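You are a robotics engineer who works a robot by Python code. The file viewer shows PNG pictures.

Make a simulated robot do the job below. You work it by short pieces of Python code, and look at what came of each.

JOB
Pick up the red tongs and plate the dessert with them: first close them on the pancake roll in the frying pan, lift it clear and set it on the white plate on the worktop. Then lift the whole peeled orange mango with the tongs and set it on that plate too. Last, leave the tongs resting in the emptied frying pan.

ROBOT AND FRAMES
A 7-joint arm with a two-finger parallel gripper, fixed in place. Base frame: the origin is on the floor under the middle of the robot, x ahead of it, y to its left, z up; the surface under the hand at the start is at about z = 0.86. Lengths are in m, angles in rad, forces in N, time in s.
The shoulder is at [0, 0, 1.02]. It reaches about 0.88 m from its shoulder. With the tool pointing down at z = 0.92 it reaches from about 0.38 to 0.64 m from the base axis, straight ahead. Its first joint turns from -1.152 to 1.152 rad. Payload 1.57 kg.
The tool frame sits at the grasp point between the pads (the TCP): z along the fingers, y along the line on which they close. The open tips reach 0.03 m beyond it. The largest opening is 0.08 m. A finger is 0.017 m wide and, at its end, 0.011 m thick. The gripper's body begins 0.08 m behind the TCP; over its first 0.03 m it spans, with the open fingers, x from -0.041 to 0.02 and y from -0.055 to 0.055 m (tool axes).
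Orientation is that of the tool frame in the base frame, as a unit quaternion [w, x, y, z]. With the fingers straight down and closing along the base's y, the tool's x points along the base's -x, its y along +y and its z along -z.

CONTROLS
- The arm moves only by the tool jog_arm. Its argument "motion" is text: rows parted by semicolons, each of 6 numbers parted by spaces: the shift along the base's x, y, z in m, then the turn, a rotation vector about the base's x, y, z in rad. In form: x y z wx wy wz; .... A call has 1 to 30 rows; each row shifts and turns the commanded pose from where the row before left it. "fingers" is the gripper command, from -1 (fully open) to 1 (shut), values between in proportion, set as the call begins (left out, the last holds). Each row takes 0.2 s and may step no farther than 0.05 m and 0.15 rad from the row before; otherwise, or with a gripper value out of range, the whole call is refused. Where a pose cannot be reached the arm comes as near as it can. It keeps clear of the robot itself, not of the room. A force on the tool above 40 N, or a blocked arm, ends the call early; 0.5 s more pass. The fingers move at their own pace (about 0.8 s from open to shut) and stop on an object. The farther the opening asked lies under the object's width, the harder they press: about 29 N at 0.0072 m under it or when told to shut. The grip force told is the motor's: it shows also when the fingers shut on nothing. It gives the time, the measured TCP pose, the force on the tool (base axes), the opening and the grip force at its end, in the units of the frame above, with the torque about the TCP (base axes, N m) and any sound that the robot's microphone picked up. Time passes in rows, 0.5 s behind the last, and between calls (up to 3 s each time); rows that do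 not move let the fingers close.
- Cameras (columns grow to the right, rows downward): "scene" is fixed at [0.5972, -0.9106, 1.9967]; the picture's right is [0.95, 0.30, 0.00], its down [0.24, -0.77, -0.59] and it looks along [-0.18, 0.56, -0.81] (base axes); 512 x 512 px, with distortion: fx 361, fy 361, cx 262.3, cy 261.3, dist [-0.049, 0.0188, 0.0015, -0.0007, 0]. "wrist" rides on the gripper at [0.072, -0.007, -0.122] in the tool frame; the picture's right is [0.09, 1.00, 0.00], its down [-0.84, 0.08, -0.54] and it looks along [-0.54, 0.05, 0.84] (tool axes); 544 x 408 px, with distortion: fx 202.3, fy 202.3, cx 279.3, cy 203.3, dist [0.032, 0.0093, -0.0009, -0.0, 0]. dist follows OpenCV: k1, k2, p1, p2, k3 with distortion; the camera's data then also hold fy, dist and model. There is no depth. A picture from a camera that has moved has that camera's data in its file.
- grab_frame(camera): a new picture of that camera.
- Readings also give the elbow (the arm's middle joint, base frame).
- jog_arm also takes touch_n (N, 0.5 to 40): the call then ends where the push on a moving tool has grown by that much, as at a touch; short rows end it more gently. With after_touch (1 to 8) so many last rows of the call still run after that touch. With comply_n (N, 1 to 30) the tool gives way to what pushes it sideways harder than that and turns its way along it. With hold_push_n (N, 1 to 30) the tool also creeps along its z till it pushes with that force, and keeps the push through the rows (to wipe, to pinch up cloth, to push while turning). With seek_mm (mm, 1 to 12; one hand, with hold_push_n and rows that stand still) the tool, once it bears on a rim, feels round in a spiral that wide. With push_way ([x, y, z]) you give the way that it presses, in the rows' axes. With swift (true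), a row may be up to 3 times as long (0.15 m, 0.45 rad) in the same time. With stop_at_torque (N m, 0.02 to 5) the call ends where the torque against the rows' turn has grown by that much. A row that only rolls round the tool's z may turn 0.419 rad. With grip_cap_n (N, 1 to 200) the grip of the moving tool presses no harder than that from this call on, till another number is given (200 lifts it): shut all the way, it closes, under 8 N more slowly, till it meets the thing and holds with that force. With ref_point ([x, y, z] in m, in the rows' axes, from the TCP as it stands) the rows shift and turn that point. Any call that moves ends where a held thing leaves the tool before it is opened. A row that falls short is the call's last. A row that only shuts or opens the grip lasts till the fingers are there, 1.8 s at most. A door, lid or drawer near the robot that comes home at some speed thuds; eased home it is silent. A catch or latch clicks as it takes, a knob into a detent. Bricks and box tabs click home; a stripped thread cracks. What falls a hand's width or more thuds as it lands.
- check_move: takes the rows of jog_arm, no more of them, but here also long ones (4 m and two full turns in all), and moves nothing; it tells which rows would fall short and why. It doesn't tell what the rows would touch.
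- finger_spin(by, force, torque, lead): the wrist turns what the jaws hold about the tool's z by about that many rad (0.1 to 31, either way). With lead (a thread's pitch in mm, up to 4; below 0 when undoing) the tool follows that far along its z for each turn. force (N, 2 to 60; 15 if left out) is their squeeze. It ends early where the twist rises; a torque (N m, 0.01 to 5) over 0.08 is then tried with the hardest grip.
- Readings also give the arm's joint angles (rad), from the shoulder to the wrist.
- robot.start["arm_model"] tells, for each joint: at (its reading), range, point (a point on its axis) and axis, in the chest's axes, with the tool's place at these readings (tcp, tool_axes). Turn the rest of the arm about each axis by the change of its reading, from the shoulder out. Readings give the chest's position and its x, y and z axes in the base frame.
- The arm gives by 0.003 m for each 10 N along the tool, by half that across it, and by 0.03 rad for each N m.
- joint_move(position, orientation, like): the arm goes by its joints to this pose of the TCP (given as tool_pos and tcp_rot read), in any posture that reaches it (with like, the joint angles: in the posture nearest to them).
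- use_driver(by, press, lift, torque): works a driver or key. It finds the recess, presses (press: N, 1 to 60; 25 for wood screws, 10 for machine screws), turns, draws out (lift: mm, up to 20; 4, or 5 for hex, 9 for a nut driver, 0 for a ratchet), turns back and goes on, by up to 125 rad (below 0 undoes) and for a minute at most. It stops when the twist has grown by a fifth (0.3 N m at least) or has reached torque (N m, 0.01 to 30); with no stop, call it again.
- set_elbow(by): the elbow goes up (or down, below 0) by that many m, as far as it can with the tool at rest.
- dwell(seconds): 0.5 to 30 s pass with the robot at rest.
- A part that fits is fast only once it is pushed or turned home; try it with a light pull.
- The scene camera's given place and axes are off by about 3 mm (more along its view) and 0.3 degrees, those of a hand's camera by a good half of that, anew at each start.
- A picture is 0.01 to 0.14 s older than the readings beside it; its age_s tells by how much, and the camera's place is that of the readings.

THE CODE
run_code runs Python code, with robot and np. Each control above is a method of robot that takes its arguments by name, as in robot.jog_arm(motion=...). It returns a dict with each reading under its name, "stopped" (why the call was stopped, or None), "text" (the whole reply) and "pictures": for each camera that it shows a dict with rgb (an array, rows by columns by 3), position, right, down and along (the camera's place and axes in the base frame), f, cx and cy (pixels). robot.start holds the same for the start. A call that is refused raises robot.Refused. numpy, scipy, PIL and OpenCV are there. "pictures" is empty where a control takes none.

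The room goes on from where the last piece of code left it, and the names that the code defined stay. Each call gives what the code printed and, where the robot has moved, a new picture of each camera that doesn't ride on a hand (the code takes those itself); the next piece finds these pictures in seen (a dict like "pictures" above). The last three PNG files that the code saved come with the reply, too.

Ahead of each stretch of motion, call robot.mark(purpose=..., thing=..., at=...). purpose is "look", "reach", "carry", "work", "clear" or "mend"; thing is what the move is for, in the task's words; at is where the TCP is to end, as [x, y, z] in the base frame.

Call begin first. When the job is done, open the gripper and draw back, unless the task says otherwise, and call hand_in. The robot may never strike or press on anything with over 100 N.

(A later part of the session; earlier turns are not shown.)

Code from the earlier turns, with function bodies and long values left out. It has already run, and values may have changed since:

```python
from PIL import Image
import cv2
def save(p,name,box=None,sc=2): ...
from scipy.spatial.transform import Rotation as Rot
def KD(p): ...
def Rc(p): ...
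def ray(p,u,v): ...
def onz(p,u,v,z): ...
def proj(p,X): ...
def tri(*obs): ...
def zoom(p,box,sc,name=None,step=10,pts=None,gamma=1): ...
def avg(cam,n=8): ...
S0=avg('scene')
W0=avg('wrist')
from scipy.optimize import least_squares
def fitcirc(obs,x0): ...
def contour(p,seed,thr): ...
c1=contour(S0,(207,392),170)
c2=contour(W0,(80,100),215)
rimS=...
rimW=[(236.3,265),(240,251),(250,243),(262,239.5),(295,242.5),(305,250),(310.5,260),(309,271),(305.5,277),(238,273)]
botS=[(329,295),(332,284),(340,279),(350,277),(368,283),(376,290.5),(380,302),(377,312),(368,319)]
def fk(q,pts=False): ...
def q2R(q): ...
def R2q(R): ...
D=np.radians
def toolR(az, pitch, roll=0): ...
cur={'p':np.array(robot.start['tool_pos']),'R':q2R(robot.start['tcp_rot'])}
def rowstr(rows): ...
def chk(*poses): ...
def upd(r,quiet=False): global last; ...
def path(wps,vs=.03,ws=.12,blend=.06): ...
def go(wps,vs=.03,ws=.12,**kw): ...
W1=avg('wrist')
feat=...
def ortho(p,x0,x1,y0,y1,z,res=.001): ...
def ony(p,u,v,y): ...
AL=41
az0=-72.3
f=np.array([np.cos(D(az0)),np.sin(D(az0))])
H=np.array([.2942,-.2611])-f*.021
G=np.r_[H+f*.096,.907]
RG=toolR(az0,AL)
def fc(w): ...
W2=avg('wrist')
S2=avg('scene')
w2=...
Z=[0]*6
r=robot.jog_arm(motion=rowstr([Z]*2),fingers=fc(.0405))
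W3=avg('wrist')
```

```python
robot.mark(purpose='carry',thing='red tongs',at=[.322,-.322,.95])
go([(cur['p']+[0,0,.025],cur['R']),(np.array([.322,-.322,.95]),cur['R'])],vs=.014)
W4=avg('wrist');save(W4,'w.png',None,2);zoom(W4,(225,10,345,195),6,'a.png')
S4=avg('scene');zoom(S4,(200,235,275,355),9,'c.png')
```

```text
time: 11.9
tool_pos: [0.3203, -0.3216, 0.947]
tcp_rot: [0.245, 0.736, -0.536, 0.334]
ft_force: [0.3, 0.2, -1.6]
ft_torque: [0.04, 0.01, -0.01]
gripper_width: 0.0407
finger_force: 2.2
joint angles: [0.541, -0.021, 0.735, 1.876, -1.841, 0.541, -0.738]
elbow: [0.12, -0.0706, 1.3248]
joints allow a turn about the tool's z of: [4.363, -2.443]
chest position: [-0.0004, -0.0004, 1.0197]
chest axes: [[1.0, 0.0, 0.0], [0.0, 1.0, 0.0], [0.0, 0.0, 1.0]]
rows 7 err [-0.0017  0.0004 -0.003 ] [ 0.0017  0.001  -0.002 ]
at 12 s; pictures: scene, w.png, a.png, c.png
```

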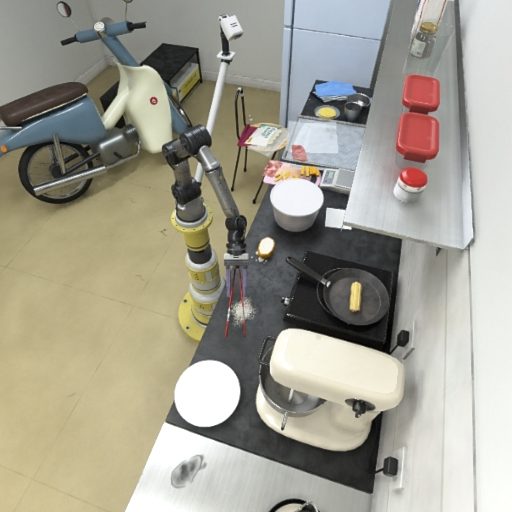

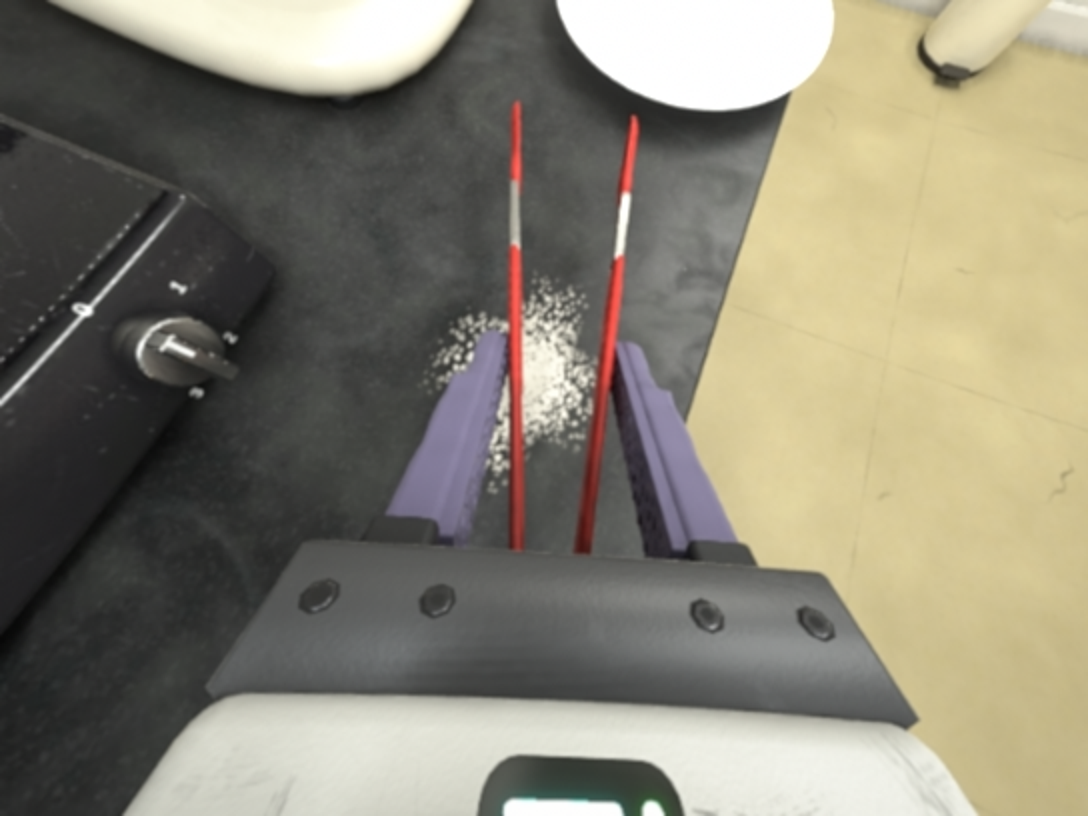

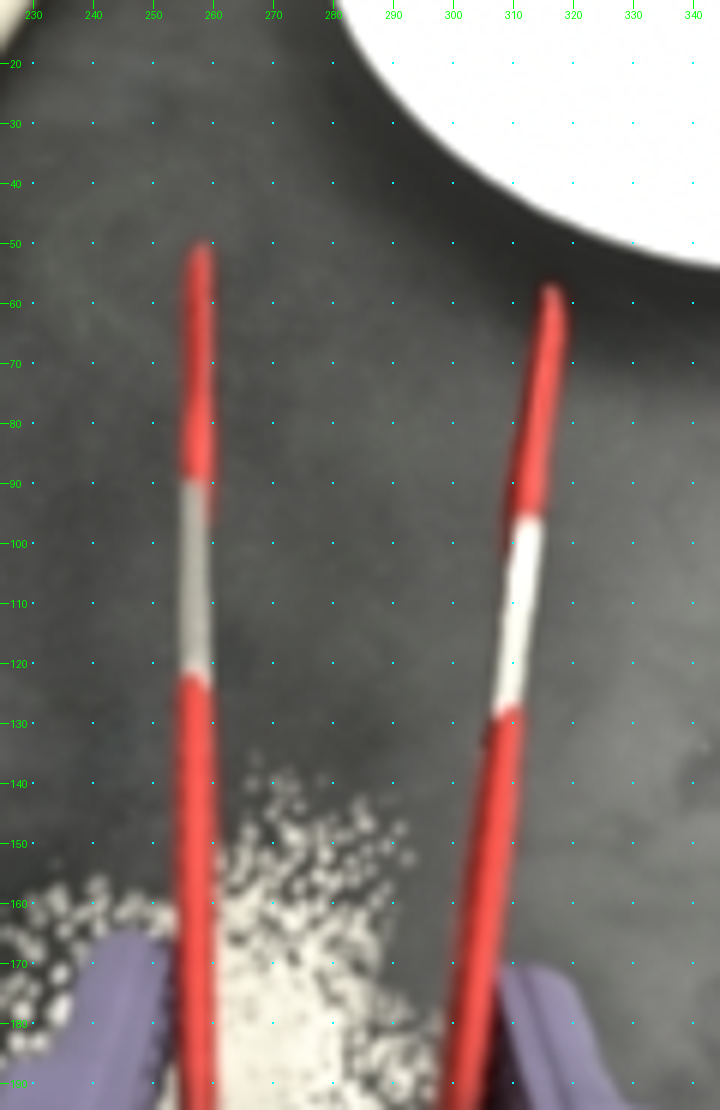

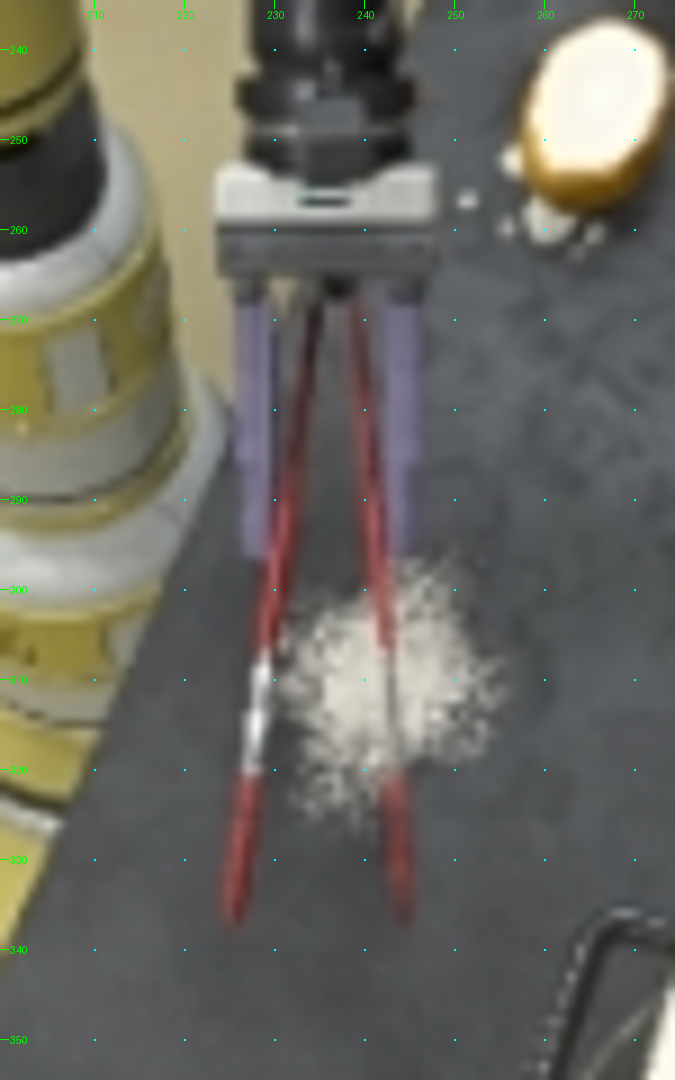

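```python
W4pose=(cur['p'].copy(),cur['R'].copy())
camR=Rc(W4)@cur['R'];camP=(W4['position']-cur['p'])@cur['R']
WT=dict(W4);WT.update(position=camP,right=camR[0],down=camR[1],along=camR[2])
PIV=np.array([.0085,0,.03])
M0=np.array([[.1037,0,.1245],[.0665,0,.0885],[.039,0,.0568]])
def tongT(x):
    R=Rot.from_rotvec([0,x[0],0]).as_matrix()
    return lambda X:(np.atleast_2d(X)-PIV)@R.T+PIV+[x[1],0,x[2]]
def fitt(obs,w=300):
    # obs: left/right px of tip, silver end, silver start
    def res(x):
        P=tongT(x)(M0);out=[]
        for i,s in enumerate((.257,.203,.16)):
            h=.0052+(x[3]-.0052)*s/.257;c=x[4]*(s-.125)/.132+.0004
            out+=list(proj(WT,P[i]+[0,c-h,0])[0]-obs[2*i])+list(proj(WT,P[i]+[0,c+h,0])[0]-obs[2*i+1])
        return out+[x[1]*w,x[2]*w]
    r=least_squares(res,[0,0,0,.03,0]);print('deg',np.degrees(r.x[0]).round(1),r.x[1:],np.abs(r.fun).max().round(2));return r.x
x3=fitt([(257.2,23.8),(322.8,32.2),(256,75.5),(316.3,82.3),(256.2,116.5),(310.8,123)])
x4=fitt([(258,50.2),(316.5,57),(256.6,89.5),(312.5,95.5),(256.5,122),(309.2,127.4)])
for x in (x4,):
    P=tongT(x)(M0);print(P,proj(S4,P@cur['R'].T+cur['p']))
print(proj(S2,M0@cur['R'].T+[.3171,-.3328,.8882]))
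```

```text
deg -0.0 [ 0.0025 -0.0009  0.0315 -0.0011] 2.19
deg -9.7 [ 0.0023 -0.0004  0.0317 -0.0012] 2.08
[[0.0888 0.     0.1387]
 [0.0581 0.     0.097 ]
 [0.0364 0.     0.0611]] [[235.1944 337.423 ]
 [235.7054 322.1894]
 [236.039  309.9237]]
[[233.8454 344.8037]
 [234.5299 330.8774]
 [234.999  319.6038]]
at 12 s; pictures: none, as the robot has not moved
```

```python
AL=31.3
def tp(s,h=0,y=0,al=None):
    a=D(AL if al is None else al)
    return PIV+(s-.124)*np.array([np.sin(a),0,np.cos(a)])+h*np.array([np.cos(a),0,-np.sin(a)])+[0,y-.0006,0]
BL=tp(.243)
def bpose(X,az,th,ro=0):
    R=toolR(az,AL+th,ro);return np.array(X,float)-R@BL,R
def wd(P,R): return round(float(np.linalg.norm(P-.221*R[:,2]-[0,0,1.02])),3)
for th in (25,30,35):
  for az,ro in ((-78,8),(-76,5),(-74,5),(-74,8),(-72,3),(-70,0),(-70,5)):
    a=bpose([.712,-.232,.947],az,th,ro);b=bpose([.712,-.222,1.02],az,th,ro)
    print(th,az,ro,wd(*a),wd(*b),a[0],chk(b,a)['text'][:60])
```

```text
25 -78 8 0.649 0.673 [ 0.6745 -0.1055  1.0168] would fall short: row 1 (row 1: the arm is stretched; short 
25 -76 5 0.654 0.678 [ 0.6736 -0.106   1.0172] would fall short: row 1, 2 (row 1: the arm is stretched; sho
25 -74 5 0.646 0.67 [ 0.6693 -0.1074  1.0172] would fall short: row 1 (row 1: the arm is stretched; short 
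25 -74 8 0.633 0.658 [ 0.6657 -0.1084  1.0168] every row is in reach
25 -72 3 0.646 0.67 [ 0.6673 -0.1082  1.0174] would fall short: row 1 (row 1: the arm is stretched; short 
25 -70 0 0.65 0.675 [ 0.6664 -0.1086  1.0175] would fall short: row 1 (row 1: the arm is stretched; short 
25 -70 5 0.63 0.655 [ 0.6607 -0.1107  1.0172] every row is in reach
30 -78 8 0.657 0.683 [ 0.6743 -0.1123  1.0279] would fall short: row 1, 2 (row 1: the arm is stretched; sho
30 -76 5 0.664 0.689 [ 0.6743 -0.1127  1.0284] would fall short: row 1, 2 (row 1: the arm is stretched; sho
30 -74 5 0.657 0.682 [ 0.6701 -0.114   1.0284] would fall short: row 1, 2 (row 1: the arm is stretched; sho
30 -74 8 0.643 0.669 [ 0.6661 -0.1152  1.0279] would fall short: row 1 (row 1: the arm is stretched; short 
30 -72 3 0.658 0.684 [ 0.6688 -0.1147  1.0286] would fall short: row 1, 2 (row 1: the arm is stretched; sho
30 -70 0 0.664 0.69 [ 0.6687 -0.1148  1.0287] would fall short: row 1, 2 (row 1: the arm is stretched; sho
30 -70 5 0.643 0.669 [ 0.662  -0.1173  1.0284] would fall short: row 1 (row 1: the arm is stretched; short 
35 -78 8 0.667 0.693 [ 0.6745 -0.12    1.0383] would fall short: row 1, 2 (row 1: the arm is stretched; sho
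35 -76 5 0.675 0.702 [ 0.6752 -0.1203  1.0389] would fall short: row 1, 2 (row 1: the arm is stretched; sho
35 -74 5 0.669 0.696 [ 0.6714 -0.1216  1.0389] would fall short: row 1, 2 (row 1: the arm is stretched; sho
35 -74 8 0.654 0.682 [ 0.6667 -0.1229  1.0383] would fall short: row 1, 2 (row 1: the arm is stretched; sho
35 -72 3 0.672 0.699 [ 0.6706 -0.1221  1.0392] would fall short: row 1, 2 (row 1: the arm is stretched; sho
35 -70 0 0.679 0.706 [ 0.6713 -0.122   1.0393] would fall short: row 1, 2 (row 1: the arm is stretched; sho
35 -70 5 0.657 0.684 [ 0.6638 -0.1247  1.0389] would fall short: row 1, 2 (row 1: the arm is stretched; sho
at 12 s; pictures: scene
```

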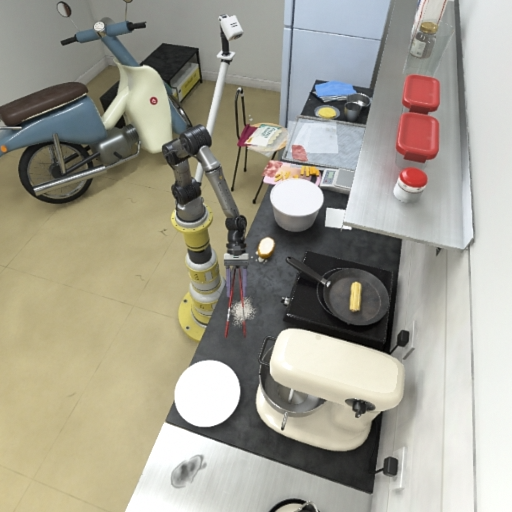

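```python
w1=bpose([.43,-.40,.995],-72,17,2);w2_=bpose([.706,-.218,1.002],-72,25,8)
robot.mark(purpose='reach',thing='pancake roll',at=bpose([.712,-.232,.947],-72,25,8)[0].tolist())
go([w1,w2_],vs=.03)
W5=avg('wrist');save(W5,'w.png',None,2.5);zoom(W5,(200,20,380,190),6,'a.png',gamma=.7)
S5=avg('scene');zoom(S5,(290,220,410,340),9,'c.png',gamma=.7)
```

```text
time: 15.9
tool_pos: [0.6552, -0.0948, 1.0744]
tcp_rot: [0.117, 0.762, -0.576, 0.273]
ft_force: [0.1, -0.2, -0.9]
ft_torque: [0.02, 0.04, 0.01]
gripper_width: 0.0407
finger_force: 1.9
joint angles: [-0.023, 0.92, -0.091, 0.773, -0.55, 1.272, -1.73]
elbow: [0.3033, 0.0079, 1.2354]
joints allow a turn about the tool's z of: [4.712, -1.222]
chest position: [-0.0004, -0.0004, 1.0197]
chest axes: [[1.0, 0.0, 0.0], [0.0, 1.0, 0.0], [0.0, 0.0, 1.0]]
rows 18 err [-0.0002  0.0013  0.0026] [-0.0019  0.0026  0.0034]
at 16 s; pictures: scene, w.png, a.png, c.png
```

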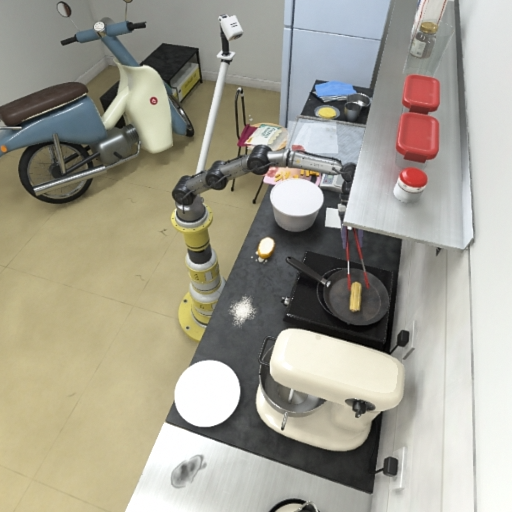

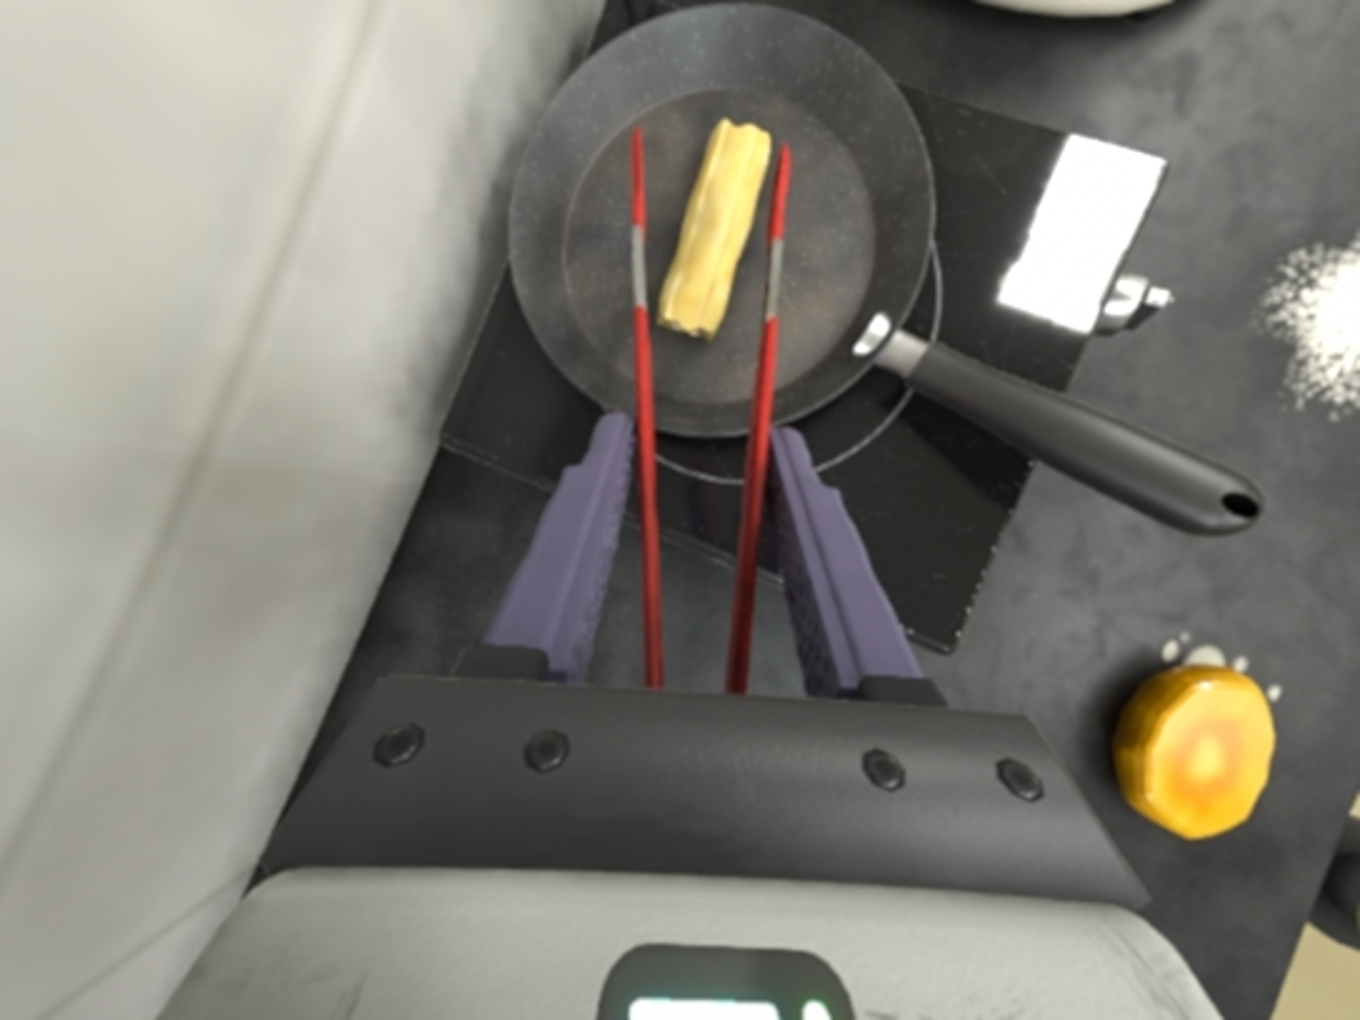

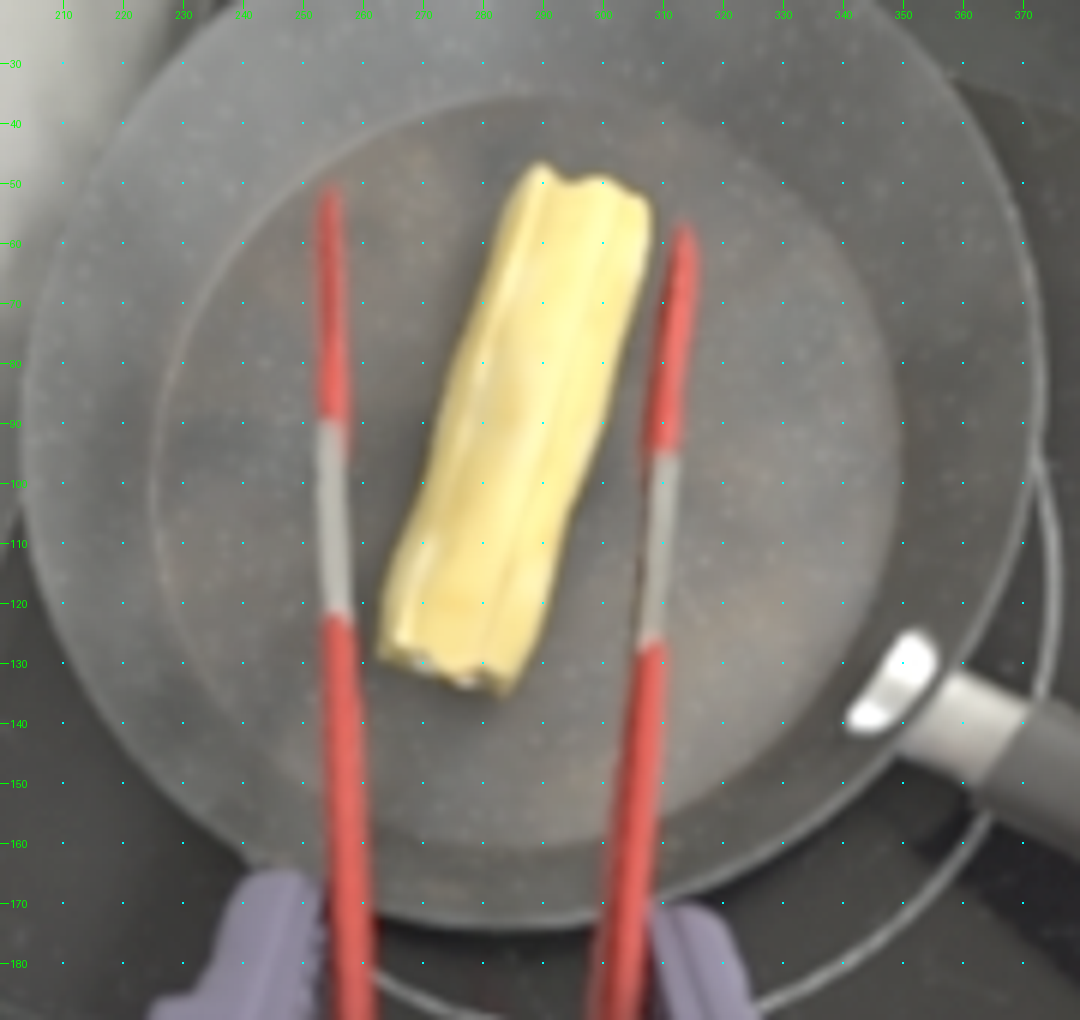

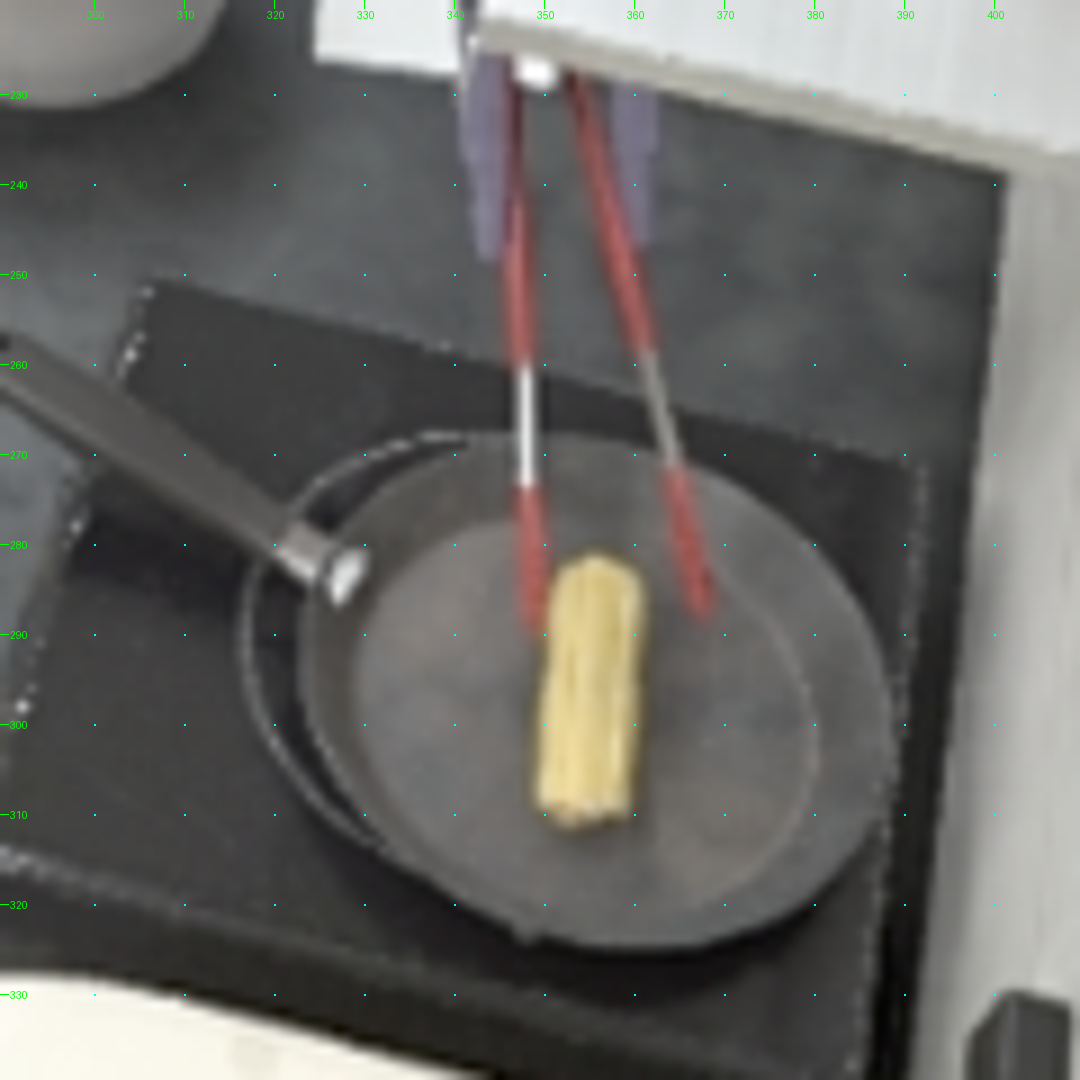

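```python
x5=fitt([(254.4,50.2),(313.6,56.7),(254.6,89.5),(310.7,94.7),(256,121.7),(308.2,126.5)])
bot5=[(225,100),(228,75),(237,58),(250,46.5),(270,37.5),(290,35.5),(310,40),(330,54),(343,72),(349.5,95),(346,118),(335,138),(320,151),(290,160.3),(270,159),(240,141),(229,122)]
rim5=[(203.5,90),(206,67),(220,38),(293,1.5),(357,32),(368,55),(373.5,83),(370,110),(335,157),(320,166),(285,174.5),(240,162),(220,143),(208,119)]
print('rim W0W5',fitcirc([(W5,*q) for q in rim5]+[(W0,*q) for q in rimW],[.7,-.22,.97,.11]))
print('rim all',fitcirc([(W5,*q) for q in rim5]+[(W0,*q) for q in rimW]+[(S0,*q) for q in rimS],[.7,-.22,.97,.11]))
print('rim S W5',fitcirc([(W5,*q) for q in rim5]+[(S0,*q) for q in rimS],[.7,-.22,.97,.11]))
print('bot S W5',fitcirc([(W5,*q) for q in bot5]+[(S0,*q) for q in botS],[.7,-.22,.93,.09]))
for n,a,b,c in [('roll c',(355,296),(273.5,264),(286,91)),('roll -y',(354.2,310),(255.3,264),(298,50)),('roll +y',(355.7,282.5),(291.5,264),(273.5,132)),('hole',(288.7,257.3),(307.4,205.2),(495.6,201.2)),('drop',(251.4,256.7),(335.5,119.6),(509.3,276.3)),('drop2',(255.8,259.8),(330,128.8),(496,264.4)),('drop3',(265.5,260.4),(329.2,144.5),(467.7,259.7))]:
    X,e=tri((W0,*b),(W5,*c));print(n,X,e,*tri((S0,*a),(W5,*c)),proj(S0,X)[0]-a)
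for n,a,c in [('se L',(348,273.7),(310.7,94.7)),('se R',(364.2,271.3),(254.6,89.5)),('ss L',(347.8,260),(308.2,126.5)),('ss R',(361.3,258.5),(256,121.7))]:
    X,e=tri((S5,*a),(W5,*c));print(n,(X-cur['p'])@cur['R'],e)
zoom(W5,(430,245,525,345),10,'a.png')
Image.fromarray(np.hstack([ortho(p,.58,.83,-.36,-.10,.94) for p in (S0,W0,W5)])).resize((1500,520),Image.BICUBIC).save('b.png')
```

```text
deg -10.0 [ 0.0028 -0.0001  0.0318 -0.0044] 1.56
rim W0W5 (array([ 0.7141, -0.2308,  0.9518,  0.1114]), np.float64(0.0024721918659905))
rim all (array([ 0.7106, -0.2285,  0.9566,  0.1104]), np.float64(0.0048845504625200376))
rim S W5 (array([ 0.7109, -0.2276,  0.9579,  0.1097]), np.float64(0.004609028535394494))
bot S W5 (array([ 0.7117, -0.2267,  0.9383,  0.0857]), np.float64(0.005563207746480059))
roll c [ 0.7128 -0.231   0.9472] [0.0011, 0.0011] [ 0.7103 -0.2288  0.9537] [0.0014, 0.0014] [0.6805 1.7522]
roll -y [ 0.7184 -0.2857  0.9467] [0.0011, 0.0011] [ 0.716  -0.2822  0.9533] [0.0013, 0.0013] [0.5673 2.0782]
roll +y [ 0.7085 -0.1761  0.9458] [0.0003, 0.0003] [ 0.7047 -0.1741  0.9536] [0.0019, 0.0019] [1.1043 1.972 ]
hole [ 0.4639 -0.1738  0.9911] [0.0004, 0.0004] [ 0.4628 -0.172   0.9942] [0.0033, 0.0033] [0.6717 1.7471]
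drop [ 0.3073 -0.1203  0.863 ] [0.0004, 0.0004] [ 0.3052 -0.1186  0.8651] [0.0037, 0.0037] [0.7866 1.6517]
drop2 [ 0.3283 -0.129   0.8633] [0.0012, 0.0012] [ 0.3266 -0.128   0.8656] [0.0038, 0.0038] [0.8075 1.5219]
drop3 [ 0.3645 -0.121   0.8626] [0.0001, 0.0001] [ 0.3632 -0.1191  0.8657] [0.0035, 0.0035] [0.6203 1.7103]
se L [0.0576 0.0266 0.096 ] [0.0016, 0.0016]
se R [ 0.0574 -0.0257  0.0921] [0.0016, 0.0016]
ss L [0.0375 0.0227 0.0559] [0.0015, 0.0015]
ss R [ 0.0378 -0.0208  0.0544] [0.0012, 0.0012]
at 16 s; pictures: a.png, b.png
```

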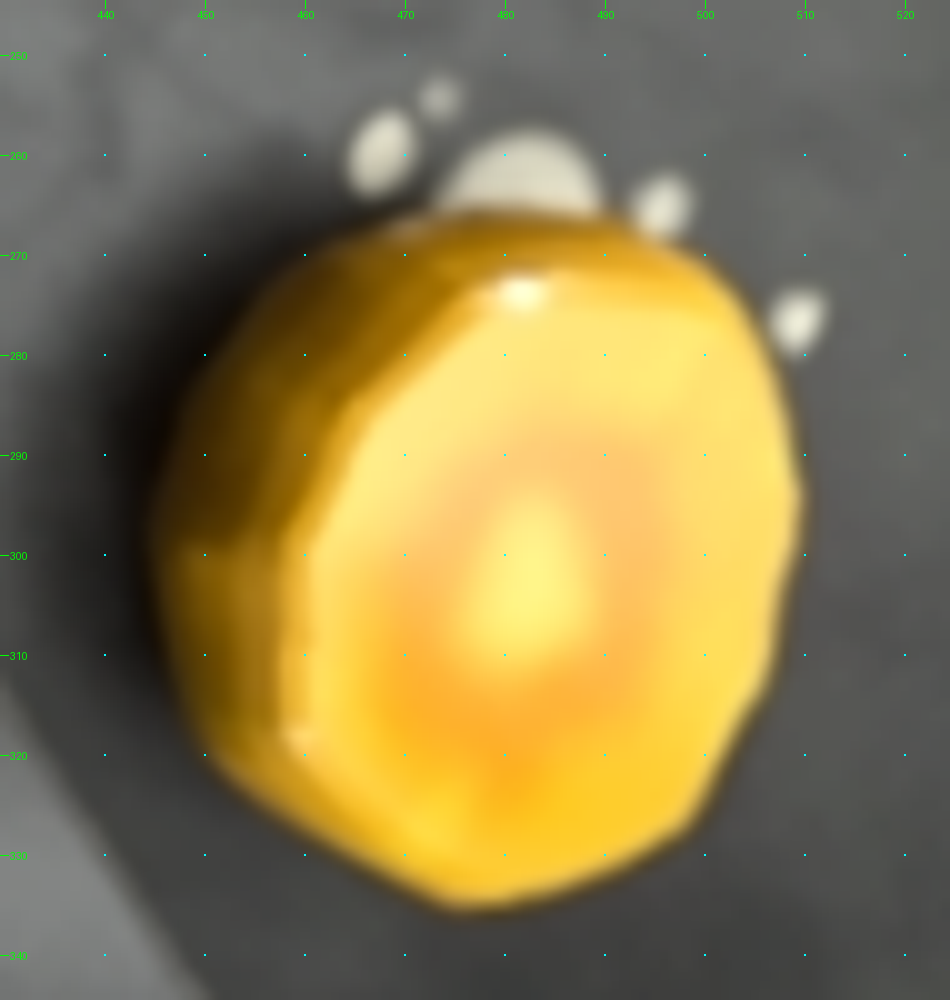

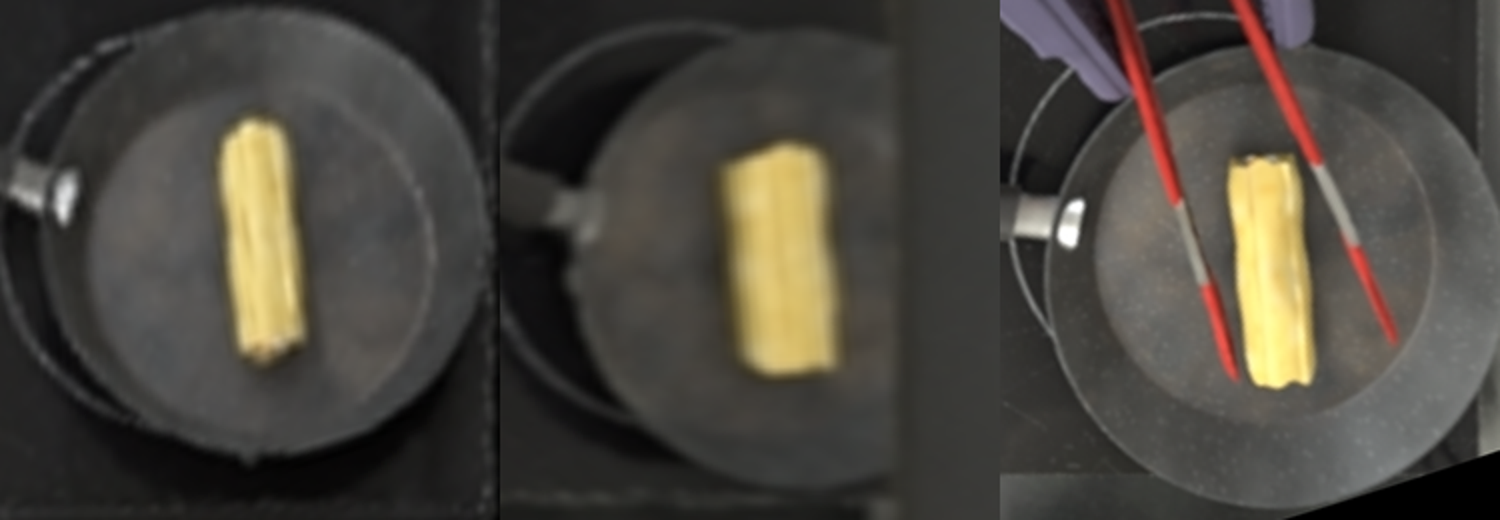

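```python
def fixS(p):
    p=dict(p);p['cx']=262.3-.75;p['cy']=261.3-1.9;return p
S0=fixS(S0);S5=fixS(S5);S2=fixS(S2);S4=fixS(S4)
print('rim all',fitcirc([(W5,*q) for q in rim5]+[(W0,*q) for q in rimW]+[(S0,*q) for q in rimS],[.7,-.22,.97,.11]))
print('bot S W5',fitcirc([(W5,*q) for q in bot5]+[(S0,*q) for q in botS],[.7,-.22,.93,.09]))
for n,a,c in [('se L',(348,273.7),(310.7,94.7)),('se R',(364.2,271.3),(254.6,89.5)),('ss L',(347.8,260),(308.2,126.5)),('ss R',(361.3,258.5),(256,121.7)),('tipL',(349,290.5),(313.6,56.7)),('tipR',(367.7,288),(254.4,50.2))]:
    X,e=tri((S5,*a),(W5,*c));print(n,(X-cur['p'])@cur['R'],e)
print('roll edges',onz(W5,271.5,89,.945),onz(W5,299,93,.945),onz(W5,298,50,.95),onz(W5,273.5,132,.945))
print('plate',fitcirc([(S0,*q) for q in c1[::4]]+[(W0,*q) for q in c2[::6]],[.33,-.65,.89,.1]))
print('mango top centre',tri((W0,355.5,145),(W5,483,303)),'end',tri((W0,376,140.5),(W5,475,335.5),(S0,267.2,236.3)))
Image.fromarray(np.vstack([np.hstack([ortho(p,.29,.41,-.14,-.01,z,.00025) for p in (S0,W0,W5)]) for z in (.898,.878)])).save('b.png')
```

```text
rim all (array([ 0.7135, -0.2305,  0.9526,  0.1111]), np.float64(0.002809457258773518))
bot S W5 (array([ 0.7144, -0.2301,  0.9314,  0.0873]), np.float64(0.004714183978617878))
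se L [0.0575 0.026  0.1026] [0.0001, 0.0001]
se R [ 0.057  -0.0272  0.0992] [0.0007, 0.0007]
ss L [0.0366 0.0221 0.0627] [0.0002, 0.0002]
ss R [ 0.0364 -0.0223  0.0618] [0.0003, 0.0003]
tipL [0.089  0.0294 0.1482] [0.0001, 0.0001]
tipR [ 0.0882 -0.0319  0.1451] [0.0015, 0.0015]
roll edges [ 0.7336 -0.2291  0.945 ] [ 0.6967 -0.2366  0.945 ] [ 0.7182 -0.2846  0.95  ] [ 0.7089 -0.1766  0.945 ]
plate (array([ 0.3427, -0.6567,  0.8803,  0.0981]), np.float64(0.0016461862312325687))
mango top centre (array([ 0.3519, -0.0698,  0.894 ]), [0.0004, 0.0004]) end (array([ 0.3406, -0.0228,  0.8867]), [0.0007, 0.0005, 0.0011])
at 16 s; pictures: b.png
```

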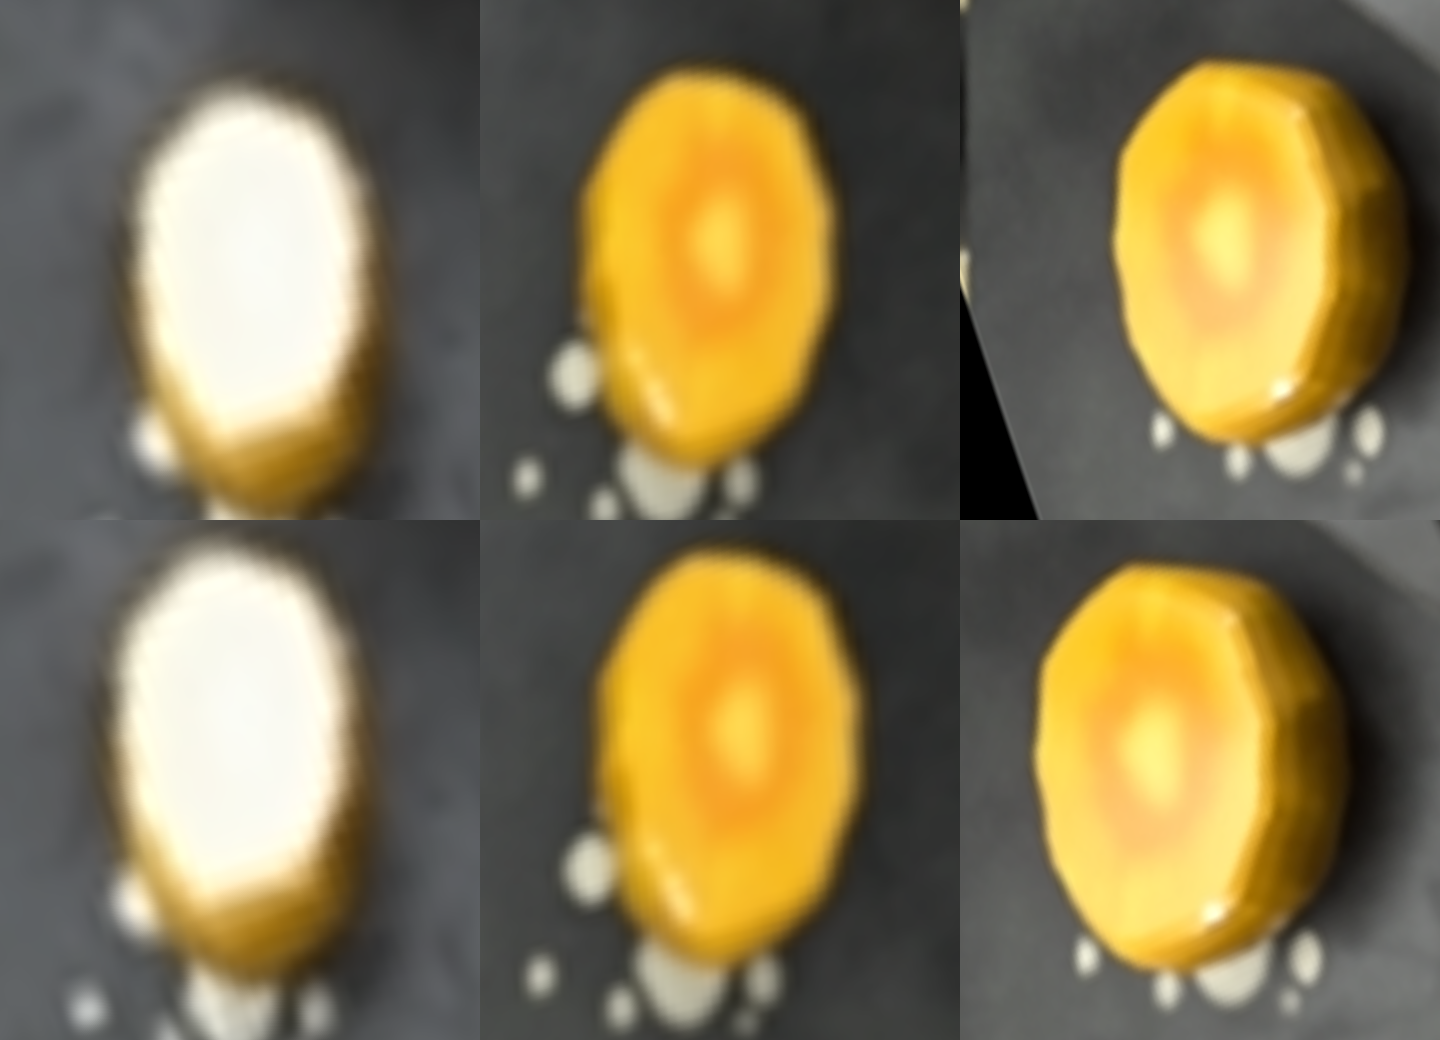

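```python
print(onz(WT,254.4,50.2,.141),onz(WT,313.6,56.7,.141),onz(WT,258,50.2,.141),onz(WT,316.5,57,.141))
BL=tp(.243,y=-.0015)
g=bpose([.7148,-.231,.954],-73.5,25,7);print(wd(*g))
robot.mark(purpose='reach',thing='pancake roll',at=g[0].tolist())
go([bpose([.7135,-.227,.982],-73,25,7.5),g],vs=.012)
W6=avg('wrist');zoom(W6,(200,5,380,185),6,'a.png',gamma=.7)
S6=fixS(avg('scene'));zoom(S6,(300,230,400,330),9,'c.png',gamma=.7)
```

```text
[ 0.0887 -0.0344  0.141 ] [0.0892 0.0272 0.141 ] [ 0.0891 -0.0308  0.141 ] [0.0892 0.0302 0.141 ]
0.639
time: 17.8
tool_pos: [0.67, -0.1084, 1.0232]
tcp_rot: [0.124, 0.754, -0.587, 0.267]
ft_force: [0.6, 0.1, -0.9]
ft_torque: [-0.01, -0.02, 0.02]
gripper_width: 0.0407
finger_force: 2.4
joint angles: [-0.002, 0.995, -0.061, 0.74, -0.562, 1.223, -1.686]
elbow: [0.3201, 0.0013, 1.207]
joints allow a turn about the tool's z of: [4.712, -1.222]
chest position: [-0.0004, -0.0004, 1.0197]
chest axes: [[1.0, 0.0, 0.0], [0.0, 1.0, 0.0], [0.0, 0.0, 1.0]]
rows 7 err [ 0.0028 -0.0005 -0.0006] [ 0.0037 -0.0038 -0.0016]
at 18 s; pictures: scene, a.png, c.png
```

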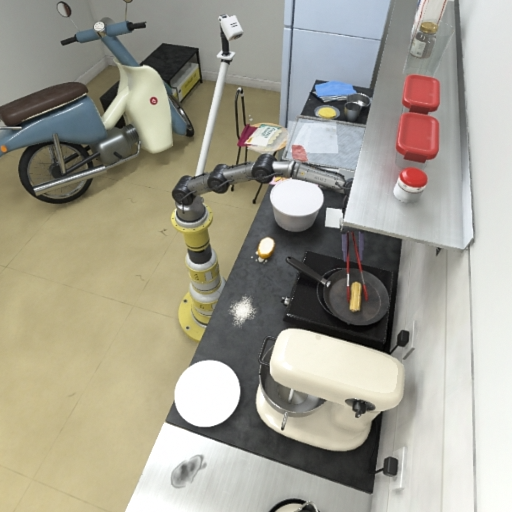

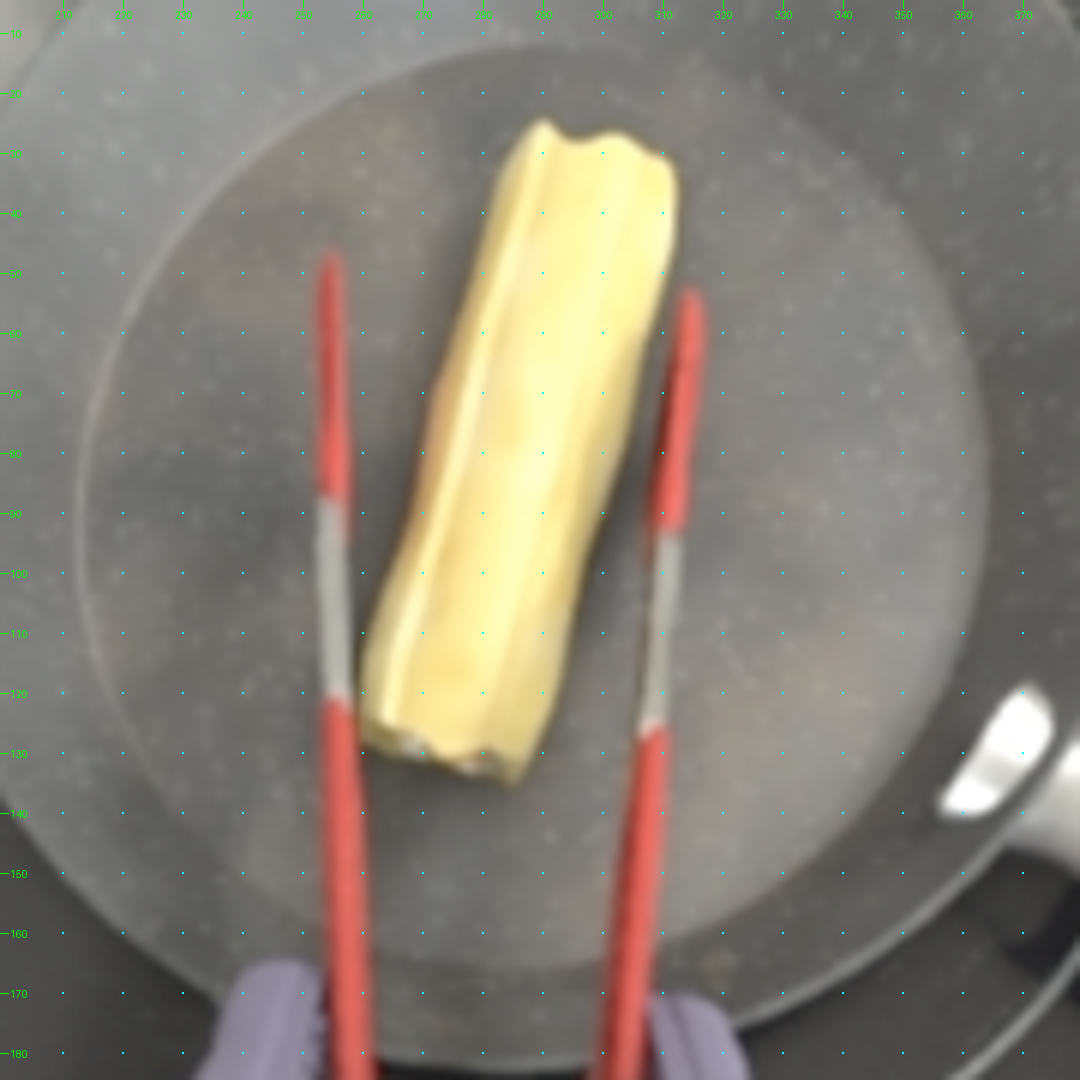

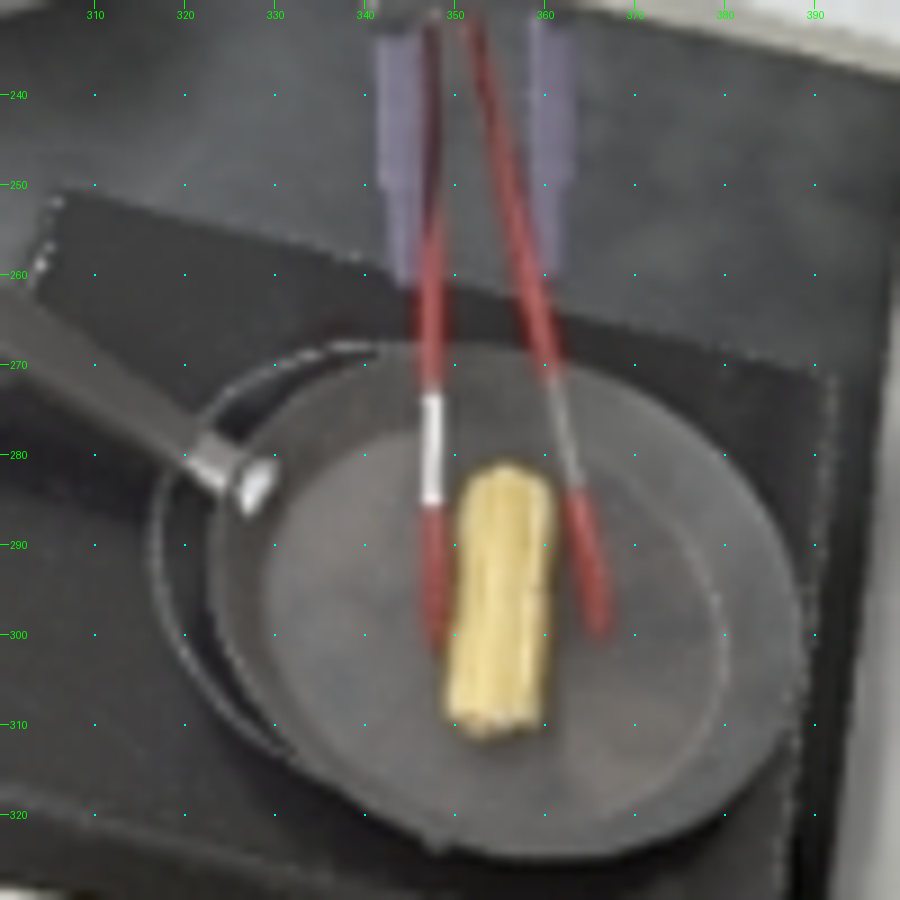

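```python
robot.mark(purpose='work',thing='pancake roll',at=cur['p'].tolist())
r=robot.jog_arm(motion=rowstr([[-.001,0,.0007,0,0,0]]*2+[Z]*4),fingers=1,grip_cap_n=7.8);upd(r)
W7=avg('wrist');zoom(W7,(200,5,380,185),6,'a.png',gamma=.7)
S7=fixS(avg('scene'));zoom(S7,(300,230,400,330),9,'c.png',gamma=.7)
```

```text
time: 19.1
tool_pos: [0.6677, -0.1091, 1.0238]
tcp_rot: [0.128, 0.755, -0.586, 0.266]
ft_force: [-0.4, -0.3, -1.0]
mean force: [-0.02, -0.1, -0.87]
ft_torque: [0.01, -0.01, -0.01]
gripper_width: 0.029
finger_force: 4.7
joint angles: [-0.003, 0.995, -0.063, 0.738, -0.565, 1.234, -1.691]
elbow: [0.3201, 0.0013, 1.207]
joints allow a turn about the tool's z of: [4.712, -1.222]
chest position: [-0.0004, -0.0004, 1.0197]
chest axes: [[1.0, 0.0, 0.0], [0.0, 1.0, 0.0], [0.0, 0.0, 1.0]]
at 19 s; pictures: scene, a.png, c.png
```

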